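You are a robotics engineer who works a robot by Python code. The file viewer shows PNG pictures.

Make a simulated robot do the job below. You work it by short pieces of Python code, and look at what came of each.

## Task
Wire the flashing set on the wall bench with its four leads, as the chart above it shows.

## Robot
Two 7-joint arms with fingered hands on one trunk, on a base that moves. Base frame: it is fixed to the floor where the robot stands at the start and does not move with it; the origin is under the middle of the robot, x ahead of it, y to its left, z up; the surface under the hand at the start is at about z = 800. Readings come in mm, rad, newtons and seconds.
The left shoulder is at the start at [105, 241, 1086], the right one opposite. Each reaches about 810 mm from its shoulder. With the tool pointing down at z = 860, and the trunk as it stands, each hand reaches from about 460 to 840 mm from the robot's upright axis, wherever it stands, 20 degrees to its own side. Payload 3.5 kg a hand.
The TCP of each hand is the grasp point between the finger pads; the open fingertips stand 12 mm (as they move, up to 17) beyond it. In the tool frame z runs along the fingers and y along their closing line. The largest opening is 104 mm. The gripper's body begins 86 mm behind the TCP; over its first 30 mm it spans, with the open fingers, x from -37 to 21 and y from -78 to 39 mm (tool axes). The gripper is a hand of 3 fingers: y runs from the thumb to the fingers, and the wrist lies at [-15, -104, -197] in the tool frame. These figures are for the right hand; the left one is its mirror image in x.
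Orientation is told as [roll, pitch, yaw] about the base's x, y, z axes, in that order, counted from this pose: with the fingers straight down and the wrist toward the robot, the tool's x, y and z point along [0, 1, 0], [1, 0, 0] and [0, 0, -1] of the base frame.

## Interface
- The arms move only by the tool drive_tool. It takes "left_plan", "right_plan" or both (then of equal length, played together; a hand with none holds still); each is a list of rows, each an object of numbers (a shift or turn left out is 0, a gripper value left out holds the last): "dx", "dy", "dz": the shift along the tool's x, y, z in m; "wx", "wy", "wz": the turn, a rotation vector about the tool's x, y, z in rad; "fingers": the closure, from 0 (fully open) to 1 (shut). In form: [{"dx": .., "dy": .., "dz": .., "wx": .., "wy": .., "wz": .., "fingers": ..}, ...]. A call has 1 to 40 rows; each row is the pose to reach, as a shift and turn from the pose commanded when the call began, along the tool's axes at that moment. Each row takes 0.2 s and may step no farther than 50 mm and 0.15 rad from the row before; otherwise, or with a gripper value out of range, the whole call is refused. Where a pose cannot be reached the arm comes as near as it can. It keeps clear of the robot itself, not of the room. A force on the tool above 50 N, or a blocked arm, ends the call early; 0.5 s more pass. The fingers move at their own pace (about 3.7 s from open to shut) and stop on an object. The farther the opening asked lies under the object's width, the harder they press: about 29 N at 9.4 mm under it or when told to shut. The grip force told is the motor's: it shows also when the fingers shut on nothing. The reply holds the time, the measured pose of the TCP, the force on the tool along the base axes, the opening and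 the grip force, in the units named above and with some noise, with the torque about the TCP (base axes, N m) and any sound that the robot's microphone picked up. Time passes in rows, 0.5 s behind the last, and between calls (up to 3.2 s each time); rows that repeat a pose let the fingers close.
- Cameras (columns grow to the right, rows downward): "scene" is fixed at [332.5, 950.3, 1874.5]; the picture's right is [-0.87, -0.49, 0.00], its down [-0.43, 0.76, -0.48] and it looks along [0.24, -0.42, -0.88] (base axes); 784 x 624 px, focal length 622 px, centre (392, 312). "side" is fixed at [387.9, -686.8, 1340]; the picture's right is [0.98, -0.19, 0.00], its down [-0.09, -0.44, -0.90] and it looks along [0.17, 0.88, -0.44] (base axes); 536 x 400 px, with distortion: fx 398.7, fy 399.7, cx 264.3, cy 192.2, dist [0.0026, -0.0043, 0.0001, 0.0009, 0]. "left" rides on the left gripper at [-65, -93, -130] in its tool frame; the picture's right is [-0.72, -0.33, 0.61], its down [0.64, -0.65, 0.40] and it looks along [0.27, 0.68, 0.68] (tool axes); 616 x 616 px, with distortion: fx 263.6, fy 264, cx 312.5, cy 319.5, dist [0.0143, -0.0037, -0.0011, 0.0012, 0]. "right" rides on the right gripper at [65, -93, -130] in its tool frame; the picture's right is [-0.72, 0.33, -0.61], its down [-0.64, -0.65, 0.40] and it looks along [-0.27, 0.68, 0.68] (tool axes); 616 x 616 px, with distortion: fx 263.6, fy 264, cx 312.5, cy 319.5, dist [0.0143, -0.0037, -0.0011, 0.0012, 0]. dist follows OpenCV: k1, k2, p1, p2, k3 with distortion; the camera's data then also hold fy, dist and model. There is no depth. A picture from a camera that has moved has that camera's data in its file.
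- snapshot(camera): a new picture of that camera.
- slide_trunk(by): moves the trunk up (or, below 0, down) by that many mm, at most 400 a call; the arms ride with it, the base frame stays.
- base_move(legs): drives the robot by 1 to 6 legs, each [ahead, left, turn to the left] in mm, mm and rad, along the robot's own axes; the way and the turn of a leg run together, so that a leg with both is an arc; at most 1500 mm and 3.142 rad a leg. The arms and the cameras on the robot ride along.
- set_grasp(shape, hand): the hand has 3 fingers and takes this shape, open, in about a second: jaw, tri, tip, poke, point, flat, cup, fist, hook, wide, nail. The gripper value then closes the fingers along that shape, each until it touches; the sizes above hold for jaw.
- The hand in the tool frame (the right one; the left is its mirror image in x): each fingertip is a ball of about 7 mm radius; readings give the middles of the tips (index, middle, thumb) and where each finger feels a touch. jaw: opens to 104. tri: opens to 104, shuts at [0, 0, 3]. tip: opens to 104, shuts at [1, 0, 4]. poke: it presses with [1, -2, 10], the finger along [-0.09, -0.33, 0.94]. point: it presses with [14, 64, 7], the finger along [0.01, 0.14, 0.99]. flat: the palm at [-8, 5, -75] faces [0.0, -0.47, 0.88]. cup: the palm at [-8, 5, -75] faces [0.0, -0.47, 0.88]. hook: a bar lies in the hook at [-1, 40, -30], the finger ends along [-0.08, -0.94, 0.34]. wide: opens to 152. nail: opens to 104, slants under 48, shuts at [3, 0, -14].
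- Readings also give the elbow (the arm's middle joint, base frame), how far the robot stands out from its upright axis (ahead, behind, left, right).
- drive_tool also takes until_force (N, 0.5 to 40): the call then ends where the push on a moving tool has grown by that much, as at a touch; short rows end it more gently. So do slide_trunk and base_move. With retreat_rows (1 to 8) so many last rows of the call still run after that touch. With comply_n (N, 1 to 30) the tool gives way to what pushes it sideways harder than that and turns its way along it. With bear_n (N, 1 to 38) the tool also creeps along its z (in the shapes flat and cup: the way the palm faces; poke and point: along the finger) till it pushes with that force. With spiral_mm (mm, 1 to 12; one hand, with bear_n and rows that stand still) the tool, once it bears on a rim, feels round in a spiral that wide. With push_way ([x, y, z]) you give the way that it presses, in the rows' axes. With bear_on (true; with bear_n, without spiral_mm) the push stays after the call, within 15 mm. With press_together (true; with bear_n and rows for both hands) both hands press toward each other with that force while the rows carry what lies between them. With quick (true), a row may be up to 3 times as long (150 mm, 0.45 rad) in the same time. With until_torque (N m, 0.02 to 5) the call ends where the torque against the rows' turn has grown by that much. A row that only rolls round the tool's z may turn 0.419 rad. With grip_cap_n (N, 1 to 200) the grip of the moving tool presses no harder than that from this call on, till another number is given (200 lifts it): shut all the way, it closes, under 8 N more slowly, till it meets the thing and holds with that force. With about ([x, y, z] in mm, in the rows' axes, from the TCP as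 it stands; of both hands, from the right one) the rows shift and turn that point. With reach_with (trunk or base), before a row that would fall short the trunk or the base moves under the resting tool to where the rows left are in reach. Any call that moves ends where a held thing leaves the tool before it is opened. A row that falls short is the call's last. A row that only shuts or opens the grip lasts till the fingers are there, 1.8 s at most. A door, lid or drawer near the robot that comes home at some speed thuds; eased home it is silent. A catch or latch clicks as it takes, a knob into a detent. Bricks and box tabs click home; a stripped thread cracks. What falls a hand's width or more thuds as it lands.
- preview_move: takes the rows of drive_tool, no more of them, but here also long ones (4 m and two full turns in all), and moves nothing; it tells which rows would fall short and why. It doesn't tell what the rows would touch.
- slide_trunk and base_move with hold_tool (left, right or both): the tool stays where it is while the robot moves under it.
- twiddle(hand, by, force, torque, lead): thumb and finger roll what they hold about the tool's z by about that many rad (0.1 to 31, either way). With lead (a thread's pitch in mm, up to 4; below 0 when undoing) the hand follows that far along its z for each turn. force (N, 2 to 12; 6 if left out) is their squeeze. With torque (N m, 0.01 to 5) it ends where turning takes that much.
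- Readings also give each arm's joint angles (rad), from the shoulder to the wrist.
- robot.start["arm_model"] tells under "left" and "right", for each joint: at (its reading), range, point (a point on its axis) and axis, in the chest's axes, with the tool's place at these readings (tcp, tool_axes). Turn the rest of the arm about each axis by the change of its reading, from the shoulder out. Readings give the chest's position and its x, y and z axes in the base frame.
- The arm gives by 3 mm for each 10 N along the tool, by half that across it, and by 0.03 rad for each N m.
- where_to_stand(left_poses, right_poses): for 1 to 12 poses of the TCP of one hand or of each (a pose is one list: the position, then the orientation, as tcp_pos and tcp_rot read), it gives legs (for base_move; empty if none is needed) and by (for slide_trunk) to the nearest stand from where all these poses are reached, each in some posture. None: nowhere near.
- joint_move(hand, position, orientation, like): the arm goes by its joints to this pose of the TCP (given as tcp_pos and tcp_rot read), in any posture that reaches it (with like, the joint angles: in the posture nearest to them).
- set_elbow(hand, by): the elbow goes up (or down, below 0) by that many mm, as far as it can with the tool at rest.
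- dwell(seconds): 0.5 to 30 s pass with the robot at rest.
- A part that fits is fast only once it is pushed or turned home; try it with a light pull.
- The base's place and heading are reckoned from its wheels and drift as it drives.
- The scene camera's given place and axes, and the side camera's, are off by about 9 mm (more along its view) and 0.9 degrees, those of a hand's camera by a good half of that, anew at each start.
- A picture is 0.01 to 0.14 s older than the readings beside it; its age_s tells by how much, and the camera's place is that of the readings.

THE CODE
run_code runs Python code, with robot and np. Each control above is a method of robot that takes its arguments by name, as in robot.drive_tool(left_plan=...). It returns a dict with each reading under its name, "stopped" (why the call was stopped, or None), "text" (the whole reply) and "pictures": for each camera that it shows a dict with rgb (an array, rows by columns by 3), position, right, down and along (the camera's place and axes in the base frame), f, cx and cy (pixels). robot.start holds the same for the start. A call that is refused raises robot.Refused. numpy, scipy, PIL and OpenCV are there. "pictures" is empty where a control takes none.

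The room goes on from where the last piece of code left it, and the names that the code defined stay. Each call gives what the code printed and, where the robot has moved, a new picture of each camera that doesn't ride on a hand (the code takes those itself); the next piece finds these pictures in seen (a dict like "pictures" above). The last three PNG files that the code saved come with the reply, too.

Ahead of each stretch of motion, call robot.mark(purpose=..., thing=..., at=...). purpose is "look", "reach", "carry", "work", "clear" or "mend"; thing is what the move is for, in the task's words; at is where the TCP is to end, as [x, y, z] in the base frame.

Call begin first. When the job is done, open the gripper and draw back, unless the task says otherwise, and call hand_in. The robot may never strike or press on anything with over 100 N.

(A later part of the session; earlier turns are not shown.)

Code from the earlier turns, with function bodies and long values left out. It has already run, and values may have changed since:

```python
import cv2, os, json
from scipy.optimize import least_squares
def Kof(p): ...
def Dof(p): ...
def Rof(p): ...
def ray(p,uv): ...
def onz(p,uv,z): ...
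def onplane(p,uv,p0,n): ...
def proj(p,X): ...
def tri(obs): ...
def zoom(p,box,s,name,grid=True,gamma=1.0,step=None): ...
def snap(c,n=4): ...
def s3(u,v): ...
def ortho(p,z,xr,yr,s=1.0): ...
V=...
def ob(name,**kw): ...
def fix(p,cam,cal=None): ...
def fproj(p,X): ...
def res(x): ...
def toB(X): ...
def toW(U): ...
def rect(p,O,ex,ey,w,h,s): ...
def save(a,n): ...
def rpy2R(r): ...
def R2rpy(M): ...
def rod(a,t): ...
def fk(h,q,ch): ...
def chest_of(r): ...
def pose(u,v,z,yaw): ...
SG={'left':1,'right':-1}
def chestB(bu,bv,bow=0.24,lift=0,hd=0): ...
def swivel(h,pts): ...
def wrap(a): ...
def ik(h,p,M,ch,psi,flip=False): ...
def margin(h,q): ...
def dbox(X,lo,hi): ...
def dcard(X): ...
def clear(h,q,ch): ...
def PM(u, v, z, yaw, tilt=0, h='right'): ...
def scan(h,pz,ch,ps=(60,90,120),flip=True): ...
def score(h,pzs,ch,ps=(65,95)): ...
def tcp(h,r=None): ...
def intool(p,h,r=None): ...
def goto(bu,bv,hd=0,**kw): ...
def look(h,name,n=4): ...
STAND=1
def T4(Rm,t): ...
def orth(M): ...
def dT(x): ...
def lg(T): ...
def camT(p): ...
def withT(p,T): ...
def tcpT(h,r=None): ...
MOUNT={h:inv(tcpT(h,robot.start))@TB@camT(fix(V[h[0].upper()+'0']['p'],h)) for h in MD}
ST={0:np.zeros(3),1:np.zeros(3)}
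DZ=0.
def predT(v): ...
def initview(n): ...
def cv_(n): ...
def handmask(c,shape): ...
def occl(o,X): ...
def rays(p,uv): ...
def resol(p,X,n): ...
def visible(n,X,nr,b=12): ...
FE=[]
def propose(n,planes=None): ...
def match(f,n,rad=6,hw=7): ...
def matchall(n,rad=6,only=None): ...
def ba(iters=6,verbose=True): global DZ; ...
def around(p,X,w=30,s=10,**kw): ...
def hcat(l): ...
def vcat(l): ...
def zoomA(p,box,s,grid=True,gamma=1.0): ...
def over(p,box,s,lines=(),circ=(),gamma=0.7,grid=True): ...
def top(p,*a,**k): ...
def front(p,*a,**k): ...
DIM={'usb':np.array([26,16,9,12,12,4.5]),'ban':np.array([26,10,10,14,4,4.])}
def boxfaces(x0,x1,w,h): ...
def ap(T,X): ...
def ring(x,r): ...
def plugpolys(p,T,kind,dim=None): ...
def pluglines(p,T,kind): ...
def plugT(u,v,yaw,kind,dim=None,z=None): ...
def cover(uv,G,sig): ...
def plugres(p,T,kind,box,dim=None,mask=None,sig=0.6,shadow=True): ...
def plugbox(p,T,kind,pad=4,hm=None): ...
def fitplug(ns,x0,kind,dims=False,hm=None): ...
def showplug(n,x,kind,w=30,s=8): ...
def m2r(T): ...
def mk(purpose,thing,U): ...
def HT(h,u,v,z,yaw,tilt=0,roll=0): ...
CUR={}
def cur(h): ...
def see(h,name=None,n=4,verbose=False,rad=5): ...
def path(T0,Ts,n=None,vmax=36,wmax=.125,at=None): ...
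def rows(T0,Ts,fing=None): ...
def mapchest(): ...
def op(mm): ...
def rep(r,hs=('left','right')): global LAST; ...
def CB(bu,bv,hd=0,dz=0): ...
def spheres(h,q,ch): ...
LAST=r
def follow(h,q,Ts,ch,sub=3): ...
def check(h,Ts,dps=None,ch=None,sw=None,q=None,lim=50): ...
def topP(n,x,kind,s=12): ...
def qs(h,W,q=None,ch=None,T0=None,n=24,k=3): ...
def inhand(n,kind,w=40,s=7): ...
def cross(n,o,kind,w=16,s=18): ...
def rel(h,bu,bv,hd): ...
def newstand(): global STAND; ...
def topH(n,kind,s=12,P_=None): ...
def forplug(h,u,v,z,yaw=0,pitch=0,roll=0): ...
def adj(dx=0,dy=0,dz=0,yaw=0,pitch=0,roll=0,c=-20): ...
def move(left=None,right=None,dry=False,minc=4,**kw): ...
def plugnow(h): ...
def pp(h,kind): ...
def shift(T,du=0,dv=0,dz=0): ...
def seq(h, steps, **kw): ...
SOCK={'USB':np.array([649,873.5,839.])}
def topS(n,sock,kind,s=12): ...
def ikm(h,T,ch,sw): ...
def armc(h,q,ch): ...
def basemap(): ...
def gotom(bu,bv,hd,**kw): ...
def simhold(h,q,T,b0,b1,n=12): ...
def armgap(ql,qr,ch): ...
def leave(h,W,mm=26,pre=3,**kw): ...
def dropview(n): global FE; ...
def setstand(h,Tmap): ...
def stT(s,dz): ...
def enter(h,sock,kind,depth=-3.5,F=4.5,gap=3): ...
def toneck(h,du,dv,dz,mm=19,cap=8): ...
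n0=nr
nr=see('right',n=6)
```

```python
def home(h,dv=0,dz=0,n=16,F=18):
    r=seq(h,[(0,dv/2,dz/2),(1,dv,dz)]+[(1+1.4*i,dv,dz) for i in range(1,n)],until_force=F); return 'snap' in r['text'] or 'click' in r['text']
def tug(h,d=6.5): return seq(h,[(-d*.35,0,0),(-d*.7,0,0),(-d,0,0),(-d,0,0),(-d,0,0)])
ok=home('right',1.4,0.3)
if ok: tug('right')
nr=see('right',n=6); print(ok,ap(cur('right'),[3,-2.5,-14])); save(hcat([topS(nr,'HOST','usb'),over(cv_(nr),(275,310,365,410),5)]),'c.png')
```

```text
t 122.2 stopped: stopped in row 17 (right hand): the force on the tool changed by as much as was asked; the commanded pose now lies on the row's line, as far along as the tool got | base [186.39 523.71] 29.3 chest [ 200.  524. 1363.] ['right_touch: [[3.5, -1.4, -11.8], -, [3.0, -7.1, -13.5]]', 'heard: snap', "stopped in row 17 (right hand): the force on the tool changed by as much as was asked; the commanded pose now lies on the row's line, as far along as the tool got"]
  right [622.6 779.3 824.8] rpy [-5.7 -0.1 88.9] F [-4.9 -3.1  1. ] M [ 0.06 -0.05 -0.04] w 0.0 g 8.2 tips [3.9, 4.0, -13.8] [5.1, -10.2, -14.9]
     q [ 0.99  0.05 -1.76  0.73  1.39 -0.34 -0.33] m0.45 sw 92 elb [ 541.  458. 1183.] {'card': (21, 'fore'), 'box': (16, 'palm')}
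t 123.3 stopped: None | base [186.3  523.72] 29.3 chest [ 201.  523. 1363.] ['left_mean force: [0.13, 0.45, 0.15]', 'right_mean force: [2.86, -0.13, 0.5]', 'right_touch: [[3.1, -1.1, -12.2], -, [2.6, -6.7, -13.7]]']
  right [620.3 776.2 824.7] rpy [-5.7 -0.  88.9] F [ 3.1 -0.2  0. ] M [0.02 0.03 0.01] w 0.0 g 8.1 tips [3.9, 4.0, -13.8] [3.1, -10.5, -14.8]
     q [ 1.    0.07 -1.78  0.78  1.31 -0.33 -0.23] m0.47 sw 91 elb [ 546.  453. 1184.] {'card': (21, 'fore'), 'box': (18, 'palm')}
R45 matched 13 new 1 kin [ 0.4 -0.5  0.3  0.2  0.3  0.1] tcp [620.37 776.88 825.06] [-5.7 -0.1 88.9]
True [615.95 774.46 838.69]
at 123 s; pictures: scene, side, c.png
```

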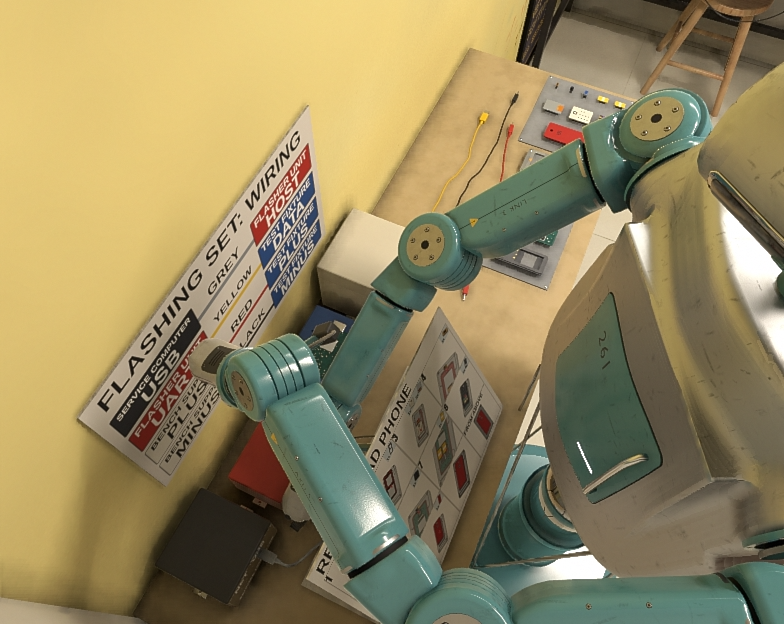

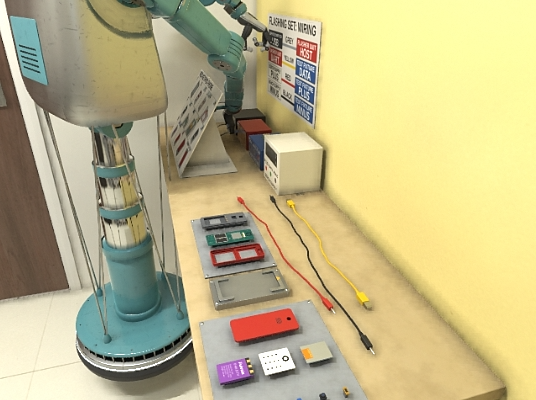

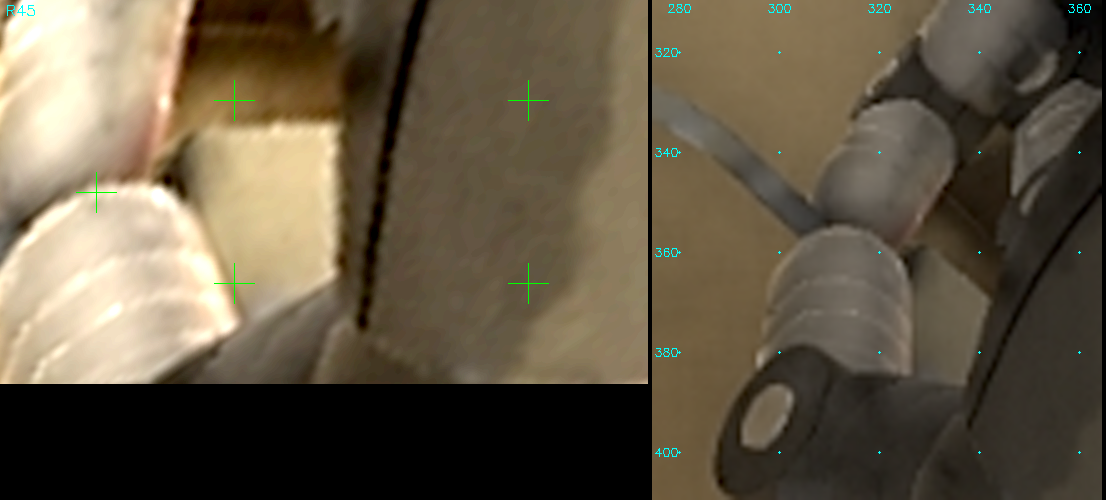

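```python
print('UART left')
for dz in (0,40):
  for hd in (-10,-20,-30):
    for bv in (560,600,640):
        ch=CB(188,bv,hd,dz); print(dz,hd,bv,[[armc('left',ikm('left',HT('left',u,669,829,-90,0),ch,sw),ch) for u in(618,631)] for sw in(55,75,95)], armc('right',ikm('right',HT('right',610,380,1000,70,6),ch,75),ch))
print('DATA right')
for hd in (0,10,20):
    for bv in (440,500,560):
        ch=CB(188,bv,hd); print(hd,bv,[[armc('right',ikm('right',HT('right',u,585,829,90,4),ch,sw),ch) for u in(616,632)] for sw in(65,90)])
print('pick')
for bv in (60,140,220):
    ch=CB(188,bv,0); print(bv,[(ikm(h,HT(h,670,v,793,0,3),ch,sw)) for h,v in(('left',200),('right',-196)) for sw in (100,)])
```

```text
UART left
0 -10 560 [[(34, 63, 0.12), (43, 70, 0.09)], [(17, 46, 0.76), (25, 54, 0.72)], [(-7, 45, 1.1), (-1, 54, 1.07)]] (181, 599, 0.61)
0 -10 600 [[(37, 52, 0.08), (46, 58, 0.06)], [(22, 33, 0.69), (30, 40, 0.7)], [(-2, 31, 1.02), (4, 39, 0.99)]] (181, 599, 0.63)
0 -10 640 [[(40, 44, 0.04), (48, 50, 0.02)], [(26, 23, 0.64), (34, 30, 0.65)], [(2, 18, 0.92), (9, 26, 0.9)]] (182, 577, 0.65)
0 -20 560 [[(41, 51, 0.25), (51, 57, 0.2)], [(22, 33, 0.96), (31, 39, 0.89)], [(-6, 31, 1.05), (0, 38, 1.11)]] (181, 599, 0.61)
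0 -20 600 [[(46, 41, 0.21), (55, 46, 0.16)], [(30, 19, 0.84), (38, 24, 0.85)], [(1, 16, 1.06), (8, 22, 1.12)]] (182, 599, 0.63)
0 -20 640 [[(49, 35, 0.17), (58, 38, 0.11)], [(36, 8, 0.74), (44, 14, 0.75)], [(9, 1, 1.09), (16, 8, 1.13)]] (183, 572, 0.65)
0 -30 560 [[(45, 45, 0.47), (55, 50, 0.38)], [(24, 28, 0.92), (33, 33, 0.97)], [(-7, 27, 0.92), (0, 33, 0.97)]] (182, 599, 0.57)
0 -30 600 [[(50, 35, 0.52), (61, 39, 0.38)], [(33, 12, 0.92), (42, 17, 0.97)], [(2, 9, 0.92), (9, 14, 0.97)]] (183, 599, 0.63)
0 -30 640 [[(49, 29, 0.41), (64, 32, 0.41)], [(42, 1, 0.94), (50, 5, 0.97)], [(13, -6, 0.94), (20, 0, 0.98)]] (184, 559, 0.64)
40 -10 560 [[(32, 84, -0.01), (41, 92, -0.02)], [(18, 71, 0.62), (25, 81, 0.56)], [(-1, 71, 1.0), (6, 81, 0.97)]] (181, 599, 0.61)
40 -10 600 [[(35, 72, -0.07), (43, 80, -0.07)], [(22, 57, 0.61), (29, 67, 0.55)], [(3, 56, 0.92), (10, 67, 0.89)]] (181, 599, 0.64)
40 -10 640 [[(36, 64, -0.13), (44, 71, -0.12)], [(25, 47, 0.59), (32, 57, 0.52)], [(8, 44, 0.83), (14, 55, 0.79)]] (182, 577, 0.68)
40 -20 560 [[(40, 69, 0.05), (49, 75, 0.04)], [(24, 54, 0.79), (32, 61, 0.73)], [(1, 53, 1.18), (8, 61, 1.13)]] (181, 599, 0.6)
40 -20 600 [[(44, 59, -0.05), (53, 64, -0.04)], [(30, 39, 0.82), (38, 46, 0.74)], [(7, 37, 1.13), (14, 45, 1.11)]] (182, 599, 0.62)
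40 -20 640 [[(46, 51, -0.17), (56, 55, -0.13)], [(35, 29, 0.77), (43, 35, 0.75)], [(13, 23, 1.06), (20, 30, 1.03)]] (183, 572, 0.65)
40 -30 560 [[(44, 62, 0.18), (54, 67, 0.15)], [(26, 47, 0.96), (35, 53, 0.89)], [(1, 47, 1.09), (7, 53, 1.14)]] (183, 599, 0.53)
40 -30 600 [[(49, 51, 0.03), (59, 55, 0.02)], [(34, 31, 1.04), (43, 36, 0.94)], [(8, 29, 1.09), (15, 35, 1.14)]] (183, 599, 0.59)
40 -30 640 [[(52, 44, -0.25), (62, 48, -0.17)], [(41, 19, 0.99), (50, 24, 1.0)], [(17, 13, 1.11), (24, 19, 1.16)]] (184, 559, 0.6)
DATA right
0 440 [[None, None], [None, None]]
0 500 [[(19, 394, 0.25), (23, 394, 0.17)], [(17, 394, 0.33), (20, 394, 0.26)]]
0 560 [[(22, 394, 0.34), (30, 394, 0.26)], [(18, 394, 0.54), (24, 394, 0.5)]]
10 440 [[(27, 394, 0.31), (36, 394, 0.28)], [(26, 394, 0.39), (34, 394, 0.34)]]
10 500 [[(31, 394, 0.35), (42, 394, 0.37)], [(28, 394, 0.61), (39, 394, 0.58)]]
10 560 [[(31, 394, 0.38), (43, 394, 0.4)], [(26, 394, 0.8), (38, 394, 0.77)]]
20 440 [[(32, 393, 0.36), (48, 393, 0.38)], [(32, 393, 0.66), (47, 393, 0.64)]]
20 500 [[(32, 393, 0.38), (47, 393, 0.4)], [(32, 393, 0.84), (47, 393, 0.84)]]
20 560 [[(32, 393, 0.43), (47, 393, 0.45)], [(32, 394, 0.95), (45, 394, 0.96)]]
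pick
60 [array([ 0.8 ,  0.38, -1.59,  1.18,  0.15, -0.85,  1.46]), array([ 0.64,  0.62, -1.3 ,  1.24,  0.16, -0.68,  1.19])]
140 [array([ 0.87,  0.15, -1.73,  1.02,  0.21, -0.9 ,  1.56]), array([ 0.52,  0.71, -1.07,  1.18,  0.31, -0.53,  0.89])]
220 [array([ 0.88, -0.15, -1.82,  0.68,  0.32, -0.85,  1.57]), array([ 0.47,  0.74, -0.88,  1.  ,  0.67, -0.39,  0.39])]
at 123 s; pictures: none, as the robot has not moved
```

```python
Rp=[HT('right',612,772,856,89,-1),HT('right',618,745,888,90,-10),HT('right',655,680,945,84,-8),HT('right',680,570,1020,55,0),HT('right',680,502,1030,30,3)]
Lp=[HT('left',619,789,1120,30,0)]
qr=check('right',path(cur('right'),Rp)); ql=check('left',path(cur('left'),Lp))
A=follow('right',LAST['right_joint angles'],path(cur('right'),Rp,24),mapchest());B=follow('left',LAST['left_joint angles'],path(cur('left'),Lp,24),mapchest())
print(min(armgap(b[0],a[0],mapchest()) for a,b in zip(A,B)),min(abs(a[0][5]) for a in A))
def simride(ql,qr,b0,b1):
    w={}
    for t in np.linspace(0,1,16):
        ch=CB(*(np.array(b0)+(np.array(b1)-b0)*t))
        for h,q in(('left',ql),('right',qr)):
            for k,v in clear(h,q,ch).items():
                if v[0]<w.get(h+k,(70,))[0]: w[h+k]=v+(round(float(t),1),)
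    print('  ride',w)
simride(ql,qr,basemap(),[188,130,0])
```

```text
check right sw 91 85 88 margin 0.30 err 0.0 {'card': (15, 'cam', 2), 'box': (24, 'palm', 0)} q_end [ 1.14  1.11 -1.55  2.21  0.51 -1.2   1.31]
  check left sw 110 109 109 margin 0.41 err 0.0 {'wall': (35, 'fing', 0), 'side': (39, 'elbow', 6)} q_end [ 1.27  0.29 -1.31  1.71  0.64 -1.6   1.28]
(59, 'thumb', 'wrist') 0.3514556084682346
  ride {'leftside': (38, 'elbow', 0.0), 'rightwall': (68, 'fing', 0.0), 'leftwall': (41, 'fing', 1.0)}
at 123 s; pictures: none, as the robot has not moved
```

```python
def leave2(h,W,Wo,mm=26,pre=2,fo=None,**kw):
    o='left' if h=='right' else 'right'; T0=cur(h); Ts=[T0]*pre+path(T0,W,**kw); To=cur(o)
    r=robot.drive_tool(**{h+'_plan':rows(T0,Ts,op(mm)),o+'_plan':rows(To,path(To,Wo,len(Ts)),fo)}); rep(r); return r
def relocate(rad=14):
    M=[]
    for h in('left','right'):
        n='tmp'+h; look(h,n,2); initview(n); V[n]['tT']=tcpT(h)
        for f in FE:
            if f['src'] is None: continue
            uv=match(f,n,rad)
            if uv is not None: M.append((n,f['X'],uv))
    def rs(s,M): return np.array([fproj(withT(V[n]['p'],stT(s,DZ)@V[n]['tT']@MOUNT[V[n]['cam']]),X)-uv for n,X,uv in M])
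    s0=ST[STAND]; best=(0,s0); rg=np.random.default_rng(0)
    for k in range(40 if len(M)>3 else 0):
        sub=[M[i] for i in rg.choice(len(M),3,replace=False)]; s=least_squares(lambda s:np.r_[rs(s,sub).ravel(),(s-s0)/30],s0).x; inl=np.linalg.norm(rs(s,M),axis=1)<2.5
        if inl.sum()>best[0]: best=(inl.sum(),s,[m for m,i in zip(M,inl) if i])
    if best[0]>=6: ST[STAND]=least_squares(lambda s:np.r_[rs(s,best[2]).ravel(),(s-s0)/15],best[1]).x
    print('relocate',len(M),best[0],s0,ST[STAND]); V.pop('tmpleft');V.pop('tmpright'); CUR.clear()
mk('clear','grey lead',[680,502,1030])
leave2('right',Rp,Lp)
mk('reach','yellow lead',[668,197,794])
r=gotom(188,130,0); relocate()
nl=see('left');nr=see('right',verbose=True); print(basemap())
save(hcat([over(cv_(nl),(0,0,616,616),1.3,grid=False),over(cv_(nr),(0,0,616,616),1.3,grid=False)]),'a.png')
```

```text
t 128.3 stopped: None | base [186.3  523.72] 29.3 chest [ 202.  524. 1362.] []
  left [ 617.5  790.3 1121.3] rpy [-0.  -0.1 30. ] F [0.4 1.4 0.3] M [0.01 0.02 0.02] w 26.3 g 0.1 tips [-2.0, 19.8, -14.7] [-2.5, -20.1, -15.0]
     q [ 1.28  0.29 -1.31  1.72  0.65 -1.6   1.28] m0.41 sw 109 elb [ 315.  936. 1272.] {'side': (36, 'elbow')}
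  right [ 679.   503.3 1030.8] rpy [-2.9  0.1 30. ] F [ 0.1 -0.8 -0.3] M [-0.01  0.    0.01] w 27.0 g 0.0 tips [1.9, 21.0, -14.7] [2.2, -20.9, -15.0]
     q [ 1.15  1.1  -1.55  2.21  0.52 -1.21  1.31] m0.30 sw 89 elb [ 592.  174. 1290.] {}
t 130.8 stopped: None | base [185.07 141.31] 1.2 chest [ 204.  137. 1363.] []
  left [ 697.2  178.8 1121.4] rpy [ 0.  -0.1  2.2] F [0.3 0.8 0.8] M [-0.03  0.02  0.  ] w 26.3 g 0.1 tips [-2.0, 19.8, -14.7] [-2.5, -20.1, -15.0]
     q [ 1.28  0.29 -1.31  1.72  0.65 -1.6   1.28] m0.41 sw 109 elb [ 497.  448. 1273.] {'wall': (40, 'fing')}
  right [ 617.7 -103.6 1031.1] rpy [-3.   0.1  2.2] F [-0.1  0.   0.2] M [-0.   -0.01  0.  ] w 27.0 g 0.0 tips [1.9, 21.0, -14.7] [2.2, -20.9, -15.0]
     q [ 1.15  1.1  -1.55  2.21  0.52 -1.21  1.31] m0.30 sw 89 elb [ 386. -354. 1291.] {}
relocate 38 38 [ 7.62 -9.26 12.83] [ 4.05 -5.99 -4.53]
L46 matched 39 new 0 kin [ 0.2  0.1  0.2  0.1  0.3 -0.3] tcp [ 696.29  171.02 1121.04] [-0.  -0.1  1.1]
ba 332 {'L38': (49, 0.06), 'L40': (48, 0.07), 'R41': (12, 0.07), 'R42': (10, 0.04), 'R43': (9, 0.06), 'R44': (14, 0.05), 'R45': (14, 0.05), 'L46': (39, 0.17)} step 0.37
 ST {2: array([ -4.87,  -4.02, -10.67]), 3: array([ 7.65, -9.24, 12.87]), 4: array([ 3.21, -3.75, -6.24])} DZ -0.61 {'sup': -0.1, 'fix': -0.0, 'fl': 0.0, 'pc': 0.9, 'chart': -1.9, 'card': 2.5, 'tab': 0.0, 'pcb': -3.2}
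 mount {'left': array([ -66.81,  -90.77, -131.85,   -7.82,   -5.84,   -3.93]), 'right': array([  62.08,  -96.78, -128.03,   -0.14,    3.08,   11.3 ])}
 kin {'R44': array([ 0. , -0.2,  0. ,  0.2,  0.1, -0.2]), 'R45': array([ 0.4, -0.5,  0.3,  0.2,  0.3,  0.1]), 'L46': array([ 0.2,  0.1,  0.2,  0.1,  0.3, -0.3]), 'R47': array([-0., -0.,  0., -0.,  0., -0.])}
R47 matched 0 new 0 kin [-0. -0.  0. -0.  0. -0.] tcp [ 611.37 -109.73 1031.13] [-3.   0.1  1.1]
[189.16 136.4    0.8 ]
at 131 s; pictures: scene, side, a.png
```

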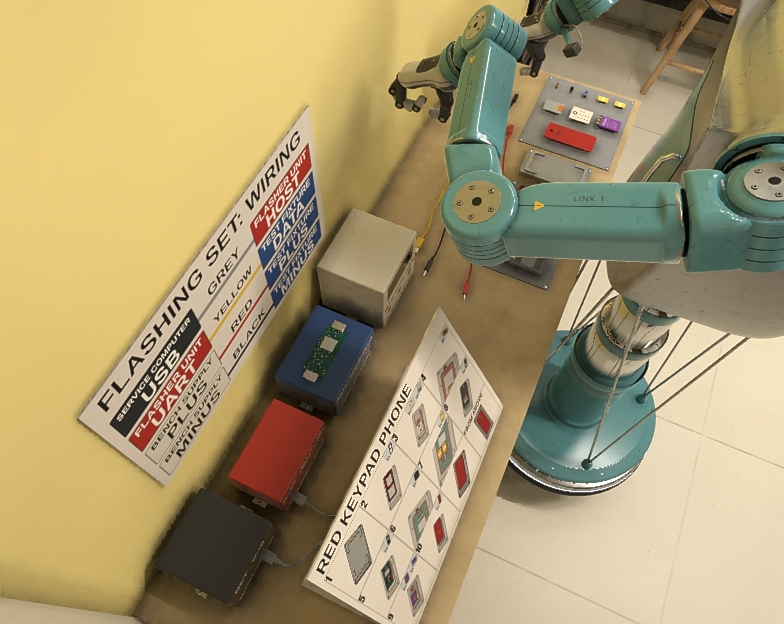

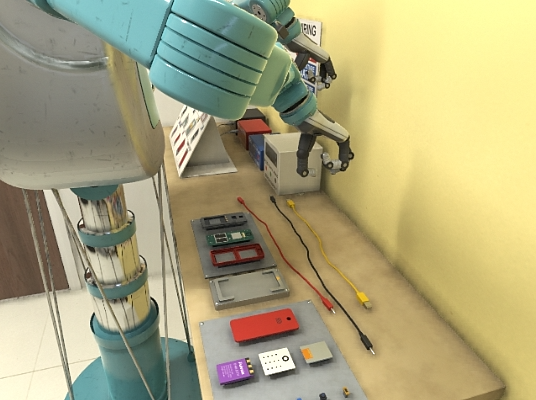

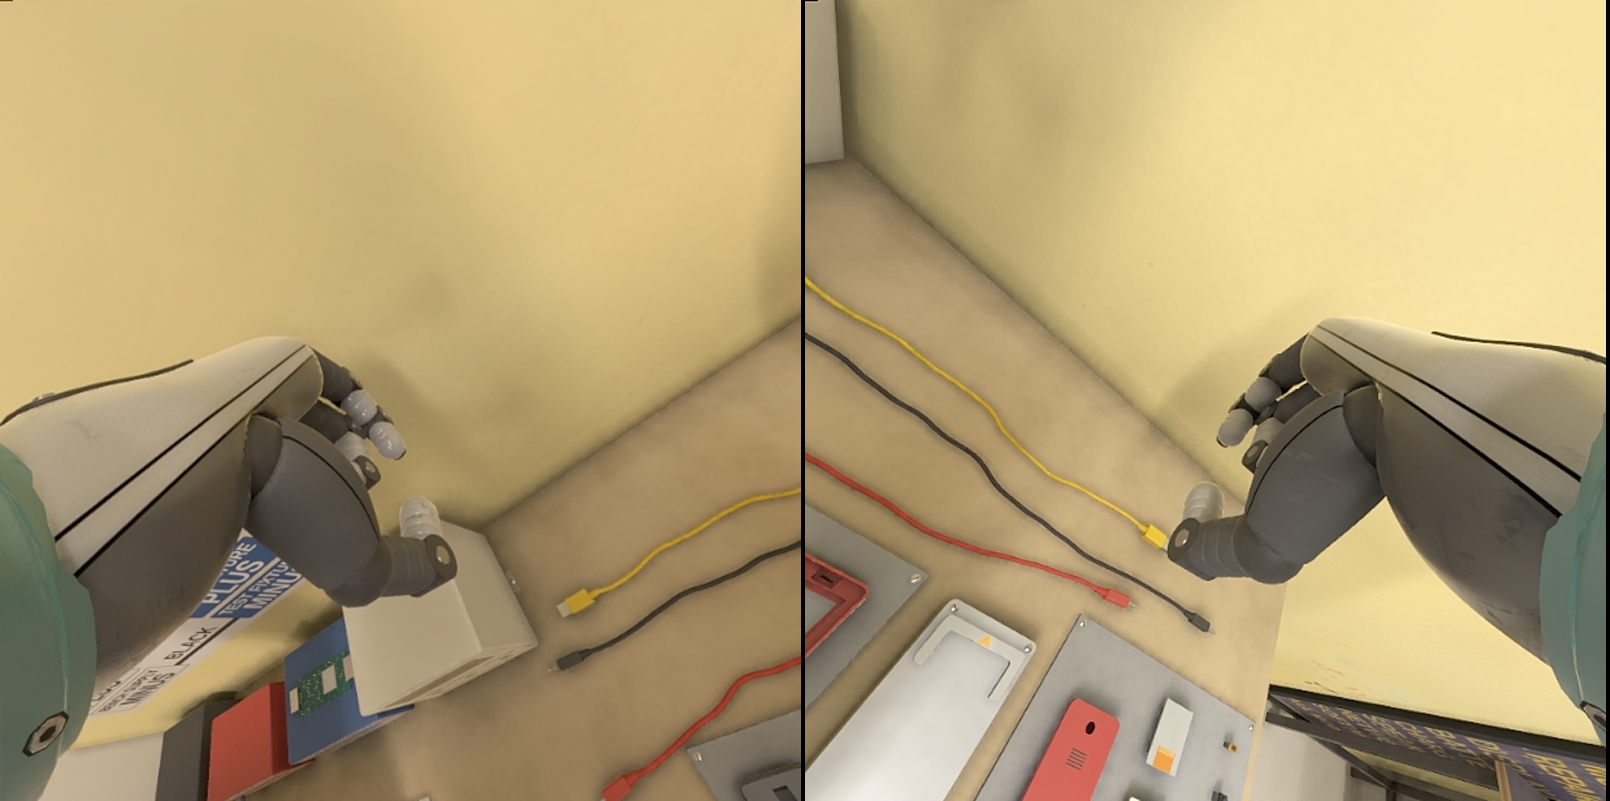

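```python
def nailmask(h):
    m=np.ones((616,616),np.uint8); poly=np.array([(313,330),(322,310),(340,280),(420,240),(460,400),(350,440),(285,435),(276,420),(281,403),(288,396),(290,378),(301,365),(318,365),(326,380),(327,392),(335,390),(340,367),(332,355),(334,346),(320,348),(313,340)])
    if h=='left': poly=np.c_[628-poly[:,0],poly[:,1]+11+(poly[:,1]>400)*5]
    cv2.fillPoly(m,[poly.astype(np.int32)],0); return m
xL=fitplug(['L46'],[668,214,90],'usb'); xR=fitplug(['R47'],[672,-212,-90],'usb',hm=nailmask('right')); print(xL,xR)
r=move(left=[HT('left',660,190,835,0,1)],right=[HT('right',xR[0]-8,xR[1]+23,835,xR[2]+90,4)],fl=op(24),fr=op(24))
nl=see('left');nr=see('right')
xL=fitplug([nl],xL,'usb',hm=nailmask('left')); xR=fitplug([nr],xR,'usb',hm=nailmask('right')); print(xL,xR)
print(fitplug([nl],xL,'usb',True,hm=nailmask('left')),fitplug([nr],xR,'usb',True,hm=nailmask('right')))
save(vcat([hcat([showplug(nl,xL,'usb',40),showplug(nr,xR,'usb',40)]),hcat([topP(nl,xL,'usb'),topP(nr,xR,'usb')])]),'a.png')
save(hcat([top(cv_(nl),610,690,165,245,z=802,s=7,st=10),top(cv_(nr),610,690,-235,-155,z=802,s=7,st=10)]),'b.png')
```

```text
[667.08 212.7   90.33] [ 672.87 -214.57  -88.7 ]
t 134.1 stopped: None | base [186.88 143.35] 1.3 chest [ 203.  137. 1362.] []
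  left [660. 189. 834.] rpy [ 0.9 -0.1  0. ] F [-0.5  0.2 -0.3] M [ 0.03 -0.03 -0.01] w 23.7 g 0.1 tips [-2.3, 20.1, -13.9] [-2.7, -19.8, -14.7]
     q [ 0.83  0.23 -1.58  1.25  0.17 -1.03  1.47] m0.63 sw 109 elb [ 433.  421. 1152.] {'sup': (46, 'palm')}
  right [ 665.7 -190.9  834. ] rpy [-3.9  0.   1.1] F [ 0.1  0.5 -0.6] M [0.   0.02 0.02] w 25.5 g 0.0 tips [2.4, 20.8, -14.4] [1.5, -20.3, -15.0]
     q [ 0.87  0.88 -1.63  1.41  0.25 -0.59  1.35] m0.94 sw 77 elb [ 388. -314. 1215.] {}
L48 matched 29 new 0 kin [-0.4 -0.1 -0.3 -0.3 -0.6  0.7] tcp [660.   189.27 834.54] [ 1.  -0.1  0. ]
R49 matched 0 new 0 kin [ 0. -0.  0. -0.  0. -0.] tcp [ 665.55 -190.86  834.02] [-3.9  0.   1.1]
[667.2  210.58  91.58] [ 673.32 -215.74  -87.  ]
[667.45 220.6   90.17 201.5   14.8    8.82   5.02] [ 671.71 -206.97  -89.86   15.95   14.86    9.11    4.16]
at 134 s; pictures: scene, side, a.png, b.png
```

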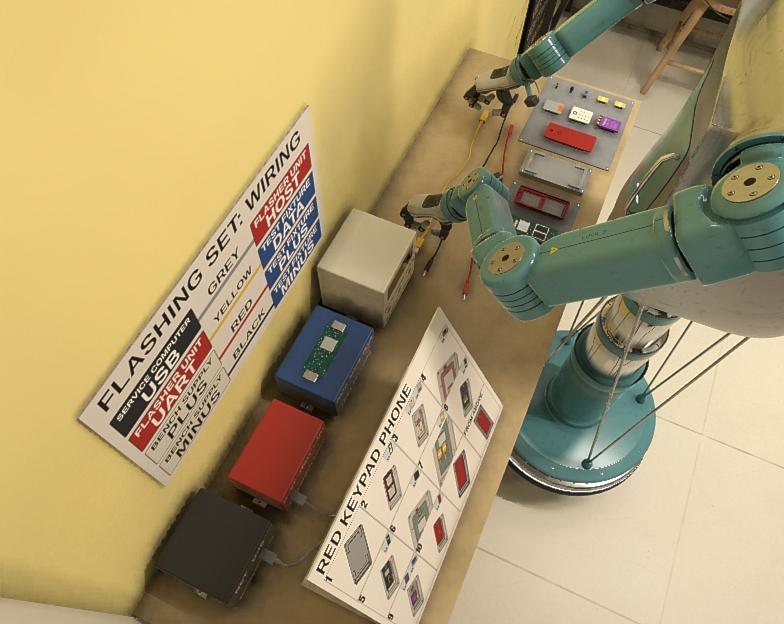

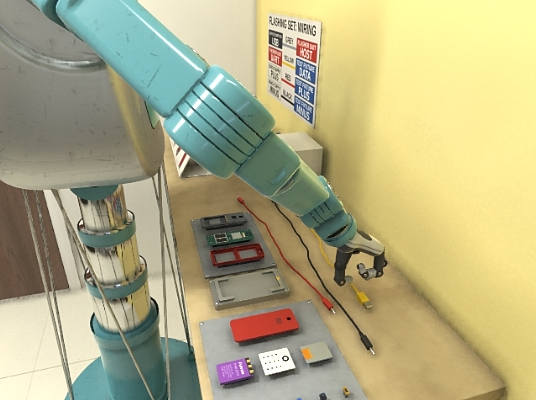

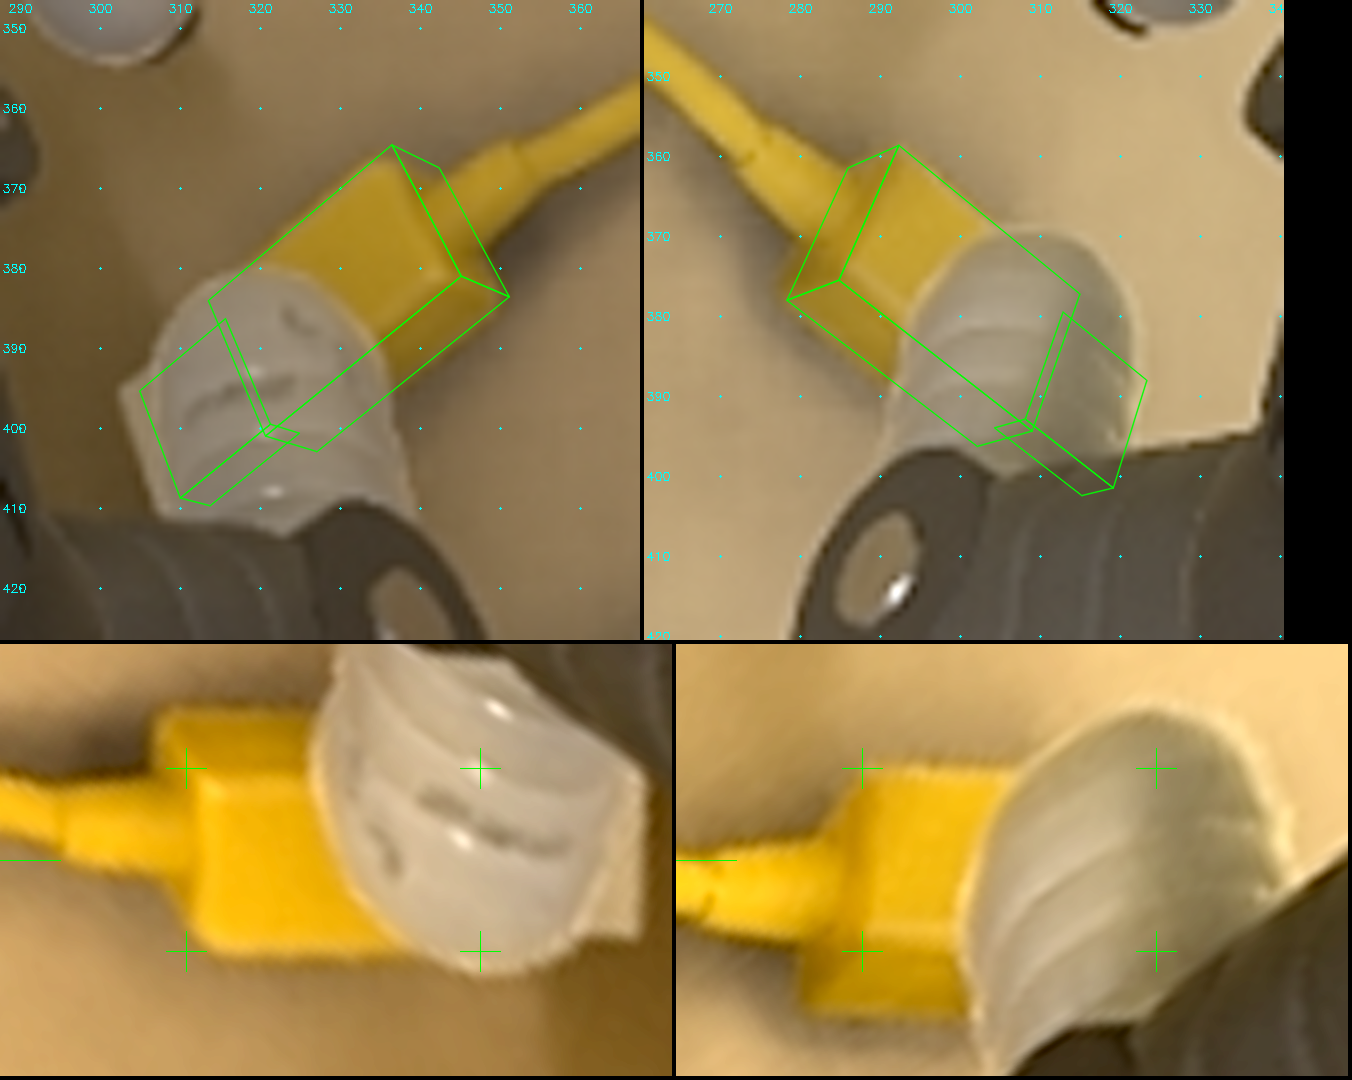

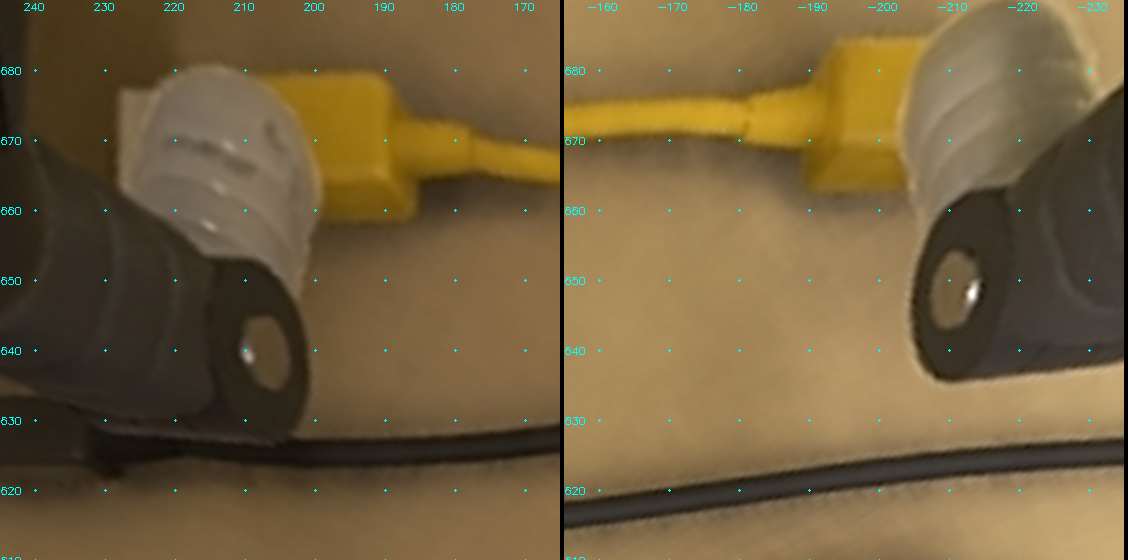

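```python
DIMG=DIM['usb'].copy()
def fitall(ns,x0,kind):
    x=np.r_[x0,DIM[kind]].astype(float); ps=[cv_(n) for n in ns]
    for pad in (5,4):
        bx=[plugbox(p,plugT(*x[:3],kind),kind,pad) for p in ps]
        fn=lambda y:np.concatenate([plugres(p,plugT(*y[:3],kind,y[3:]),kind,b,y[3:],m,0.75 if V[n]['cam']=='left' else 0.45) for n,p,(b,m) in zip(ns,ps,bx)])
        x=least_squares(fn,x,jac=lambda y:np.stack([(fn(y+e*.1)-fn(y-e*.1))/.2 for e in np.eye(len(y))],1),loss='soft_l1',f_scale=8,max_nfev=30).x
    return x
DIM['usb']=np.array([25,15,10,13,11.5,7.])
print(fitall(['L15'],[667.6,213,90],'usb'),fitall(['L15','L46','R1'],[667.6,213,90],'usb'))
save(vcat([hcat([showplug(n,[667.3,212.5,90],'usb',26,10) for n in('L15','R1','L46')]),hcat([topP(nl,[667,211.5,90.3],'usb'),topP(nr,[672.5,-215,-89],'usb')])]),'a.png')
```

```text
[667.63 212.27  89.99  25.57  15.21   8.47  12.03  14.09   7.17] [666.84 212.47  90.9   25.7   14.77   9.22  11.92  12.8    7.71]
at 134 s; pictures: a.png
```

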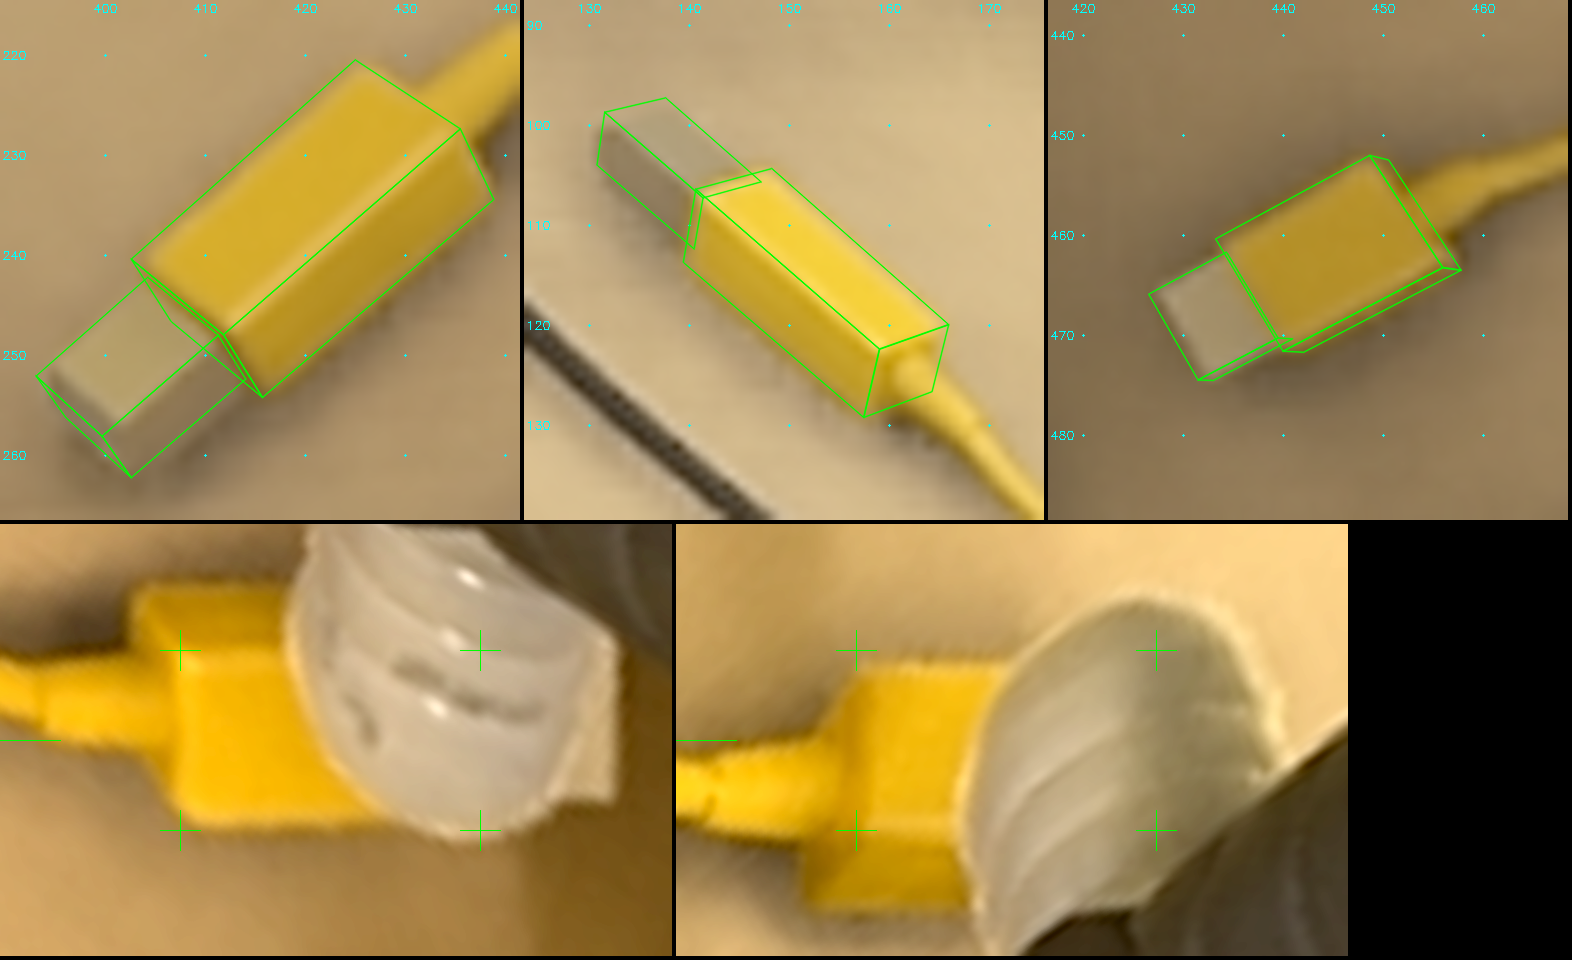

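```python
DIM['usb']=np.array([25,15,10,12,12,7.5])
def graspT(h,x,back,tilt,z):
    yaw=x[2]-90*SG[h]; T=HT(h,0,0,0,yaw,tilt); p=ap(plugT(*x,'usb'),[-back,0,0])-ap(T,[-3*SG[h],-2,-13]); return HT(h,p[0],p[1],z,yaw,tilt)
xL=[667,211.7,90.3]; xR=[671.8,-215,-89.5]
GL,GR=graspT('left',xL,19.5,1,797),graspT('right',xR,19.5,4,797); print(GL[:3,3],GR[:3,3])
r=move(left=[shift(GL,dz=14),GL],right=[shift(GR,dz=14),GR],n=8)
nl=see('left');nr=see('right')
save(vcat([hcat([showplug(nl,xL,'usb',45,7),showplug(nr,xR,'usb',45,7)]),hcat([topP(nl,xL,'usb'),topP(nr,xR,'usb')])]),'a.png')
```

```text
[669.09 195.44 797.  ] [ 673.66 -199.38  797.  ]
t 136.0 stopped: None | base [186.88 143.35] 1.3 chest [ 203.  137. 1362.] []
  left [668.9 195.2 797.4] rpy [ 1.  -0.1  0. ] F [0.1 0.1 0.3] M [0.01 0.01 0.04] w 23.7 g 0.1 tips [-2.3, 20.1, -13.9] [-2.7, -19.8, -14.7]
     q [ 0.79  0.16 -1.58  1.04  0.14 -0.89  1.47] m0.56 sw 109 elb [ 426.  401. 1141.] {'sup': (39, 'palm')}
  right [ 673.  -199.5  797.9] rpy [-3.8  0.1  0.6] F [-0.3  0.6  0.1] M [ 0.01 -0.02 -0.03] w 25.5 g 0.1 tips [2.4, 20.8, -14.4] [1.5, -20.3, -15.0]
     q [ 0.81  0.78 -1.61  1.2   0.22 -0.48  1.36] m0.96 sw 76 elb [ 392. -292. 1192.] {}
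L50 matched 12 new 0 kin [-0.3 -0.2 -1.1 -0.7 -1.3  1.5] tcp [668.06 195.34 798.52] [ 1.1 -0.1  0. ]
R51 matched 0 new 0 kin [ 0. -0.  0. -0.  0. -0.] tcp [ 672.64 -199.4   797.91] [-3.8  0.1  0.6]
at 136 s; pictures: scene, side, a.png
```

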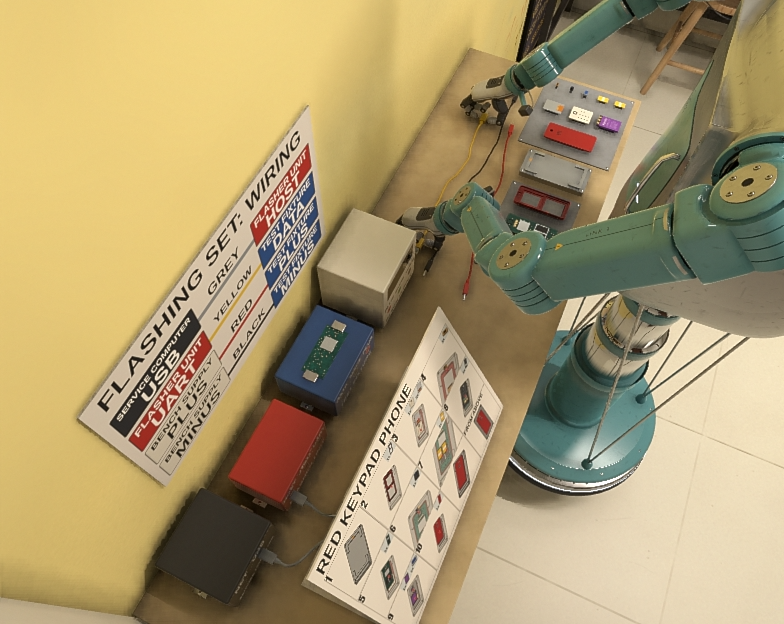

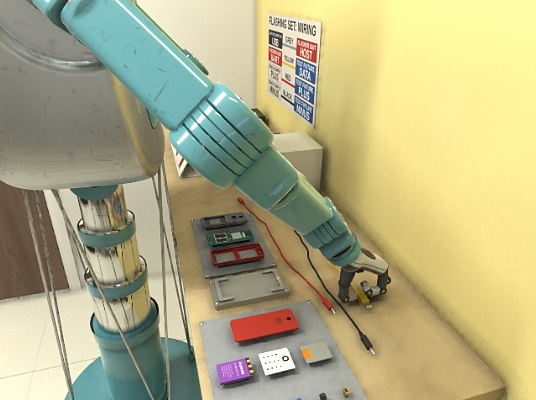

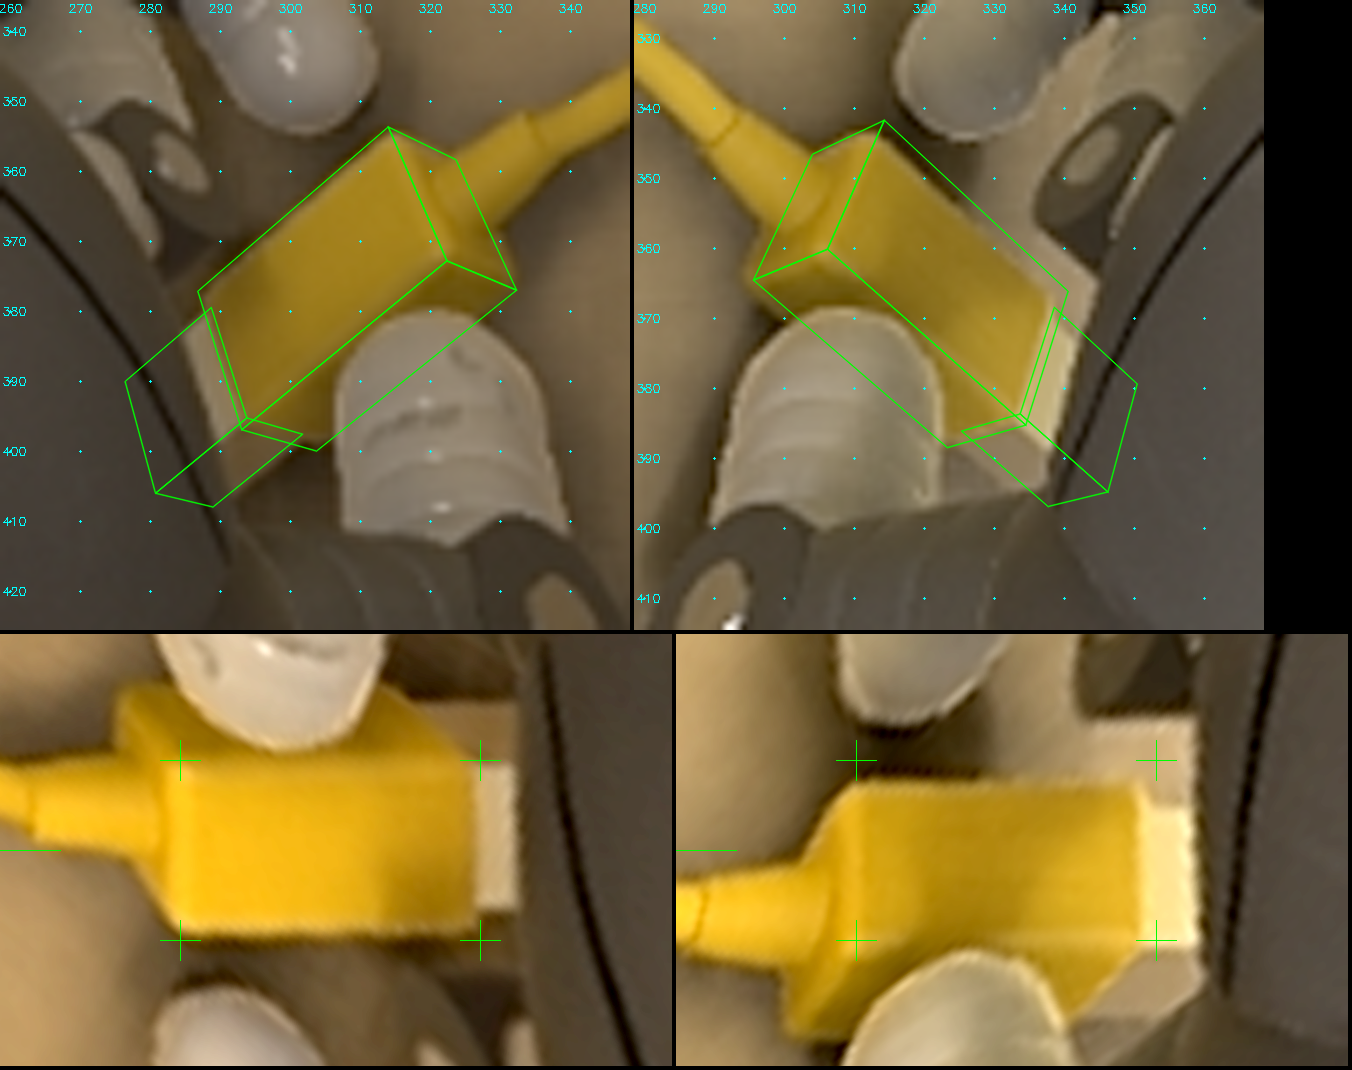

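```python
def pinch(dl,dr,nclose=7):
    pl={}
    for h,d in(('left',dl),('right',dr)):
        T0=cur(h); a=rows(T0,[shift(T0,dz=-d/2),shift(T0,dz=-d)]); pl[h+'_plan']=a+[dict(a[1])]*2+[dict(a[1],fingers=1.0)]*nclose
    r=robot.drive_tool(**pl,grip_cap_n=7,bear_n=3); rep(r); return r
pinch(3,3)
nl=see('left');nr=see('right')
save(vcat([hcat([showplug(nl,xL,'usb',45,7),showplug(nr,xR,'usb',45,7)]),hcat([topP(nl,xL,'usb'),topP(nr,xR,'usb')])]),'a.png')
```

```text
t 139.2 stopped: None | base [186.88 143.35] 1.3 chest [ 201.  138. 1362.] ['left_mean force: [0.19, 0.32, 3.47]', 'left_touch: [[-2.1, 7.8, -9.7], -, [-2.0, -9.4, -11.9]]', 'right_mean force: [0.42, 0.06, 3.2]', 'right_touch: [[2.4, 8.3, -9.9], -, [2.0, -7.9, -11.7]]']
  left [667.5 196.1 793.2] rpy [ 0.9 -0.2  0.1] F [-0.6 -0.1  4. ] M [-0.02 -0.06  0.04] w 10.0 g 7.5 tips [-3.4, 10.9, -14.0] [-3.2, -14.8, -14.7]
     q [ 0.78  0.15 -1.58  1.01  0.13 -0.87  1.47] m0.55 sw 109 elb [ 423.  398. 1140.] {'sup': (38, 'palm')}
  right [ 672.7 -199.4  793.5] rpy [-3.8 -0.1  0.5] F [-0.5 -0.4  2.2] M [-0.02 -0.07  0.02] w 11.1 g 6.9 tips [2.4, 12.1, -14.0] [2.5, -14.1, -14.8]
     q [ 0.8   0.77 -1.6   1.17  0.21 -0.47  1.36] m0.97 sw 76 elb [ 390. -288. 1189.] {}
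L52 matched 11 new 0 kin [-0.3 -0.6  0.4  0.1 -0.   0.5] tcp [668.59 195.95 793.4 ] [ 1.  -0.2  0. ]
R53 matched 0 new 0 kin [ 0. -0.  0. -0.  0. -0.] tcp [ 672.95 -199.41  793.48] [-3.8 -0.1  0.5]
at 139 s; pictures: scene, side, a.png
```

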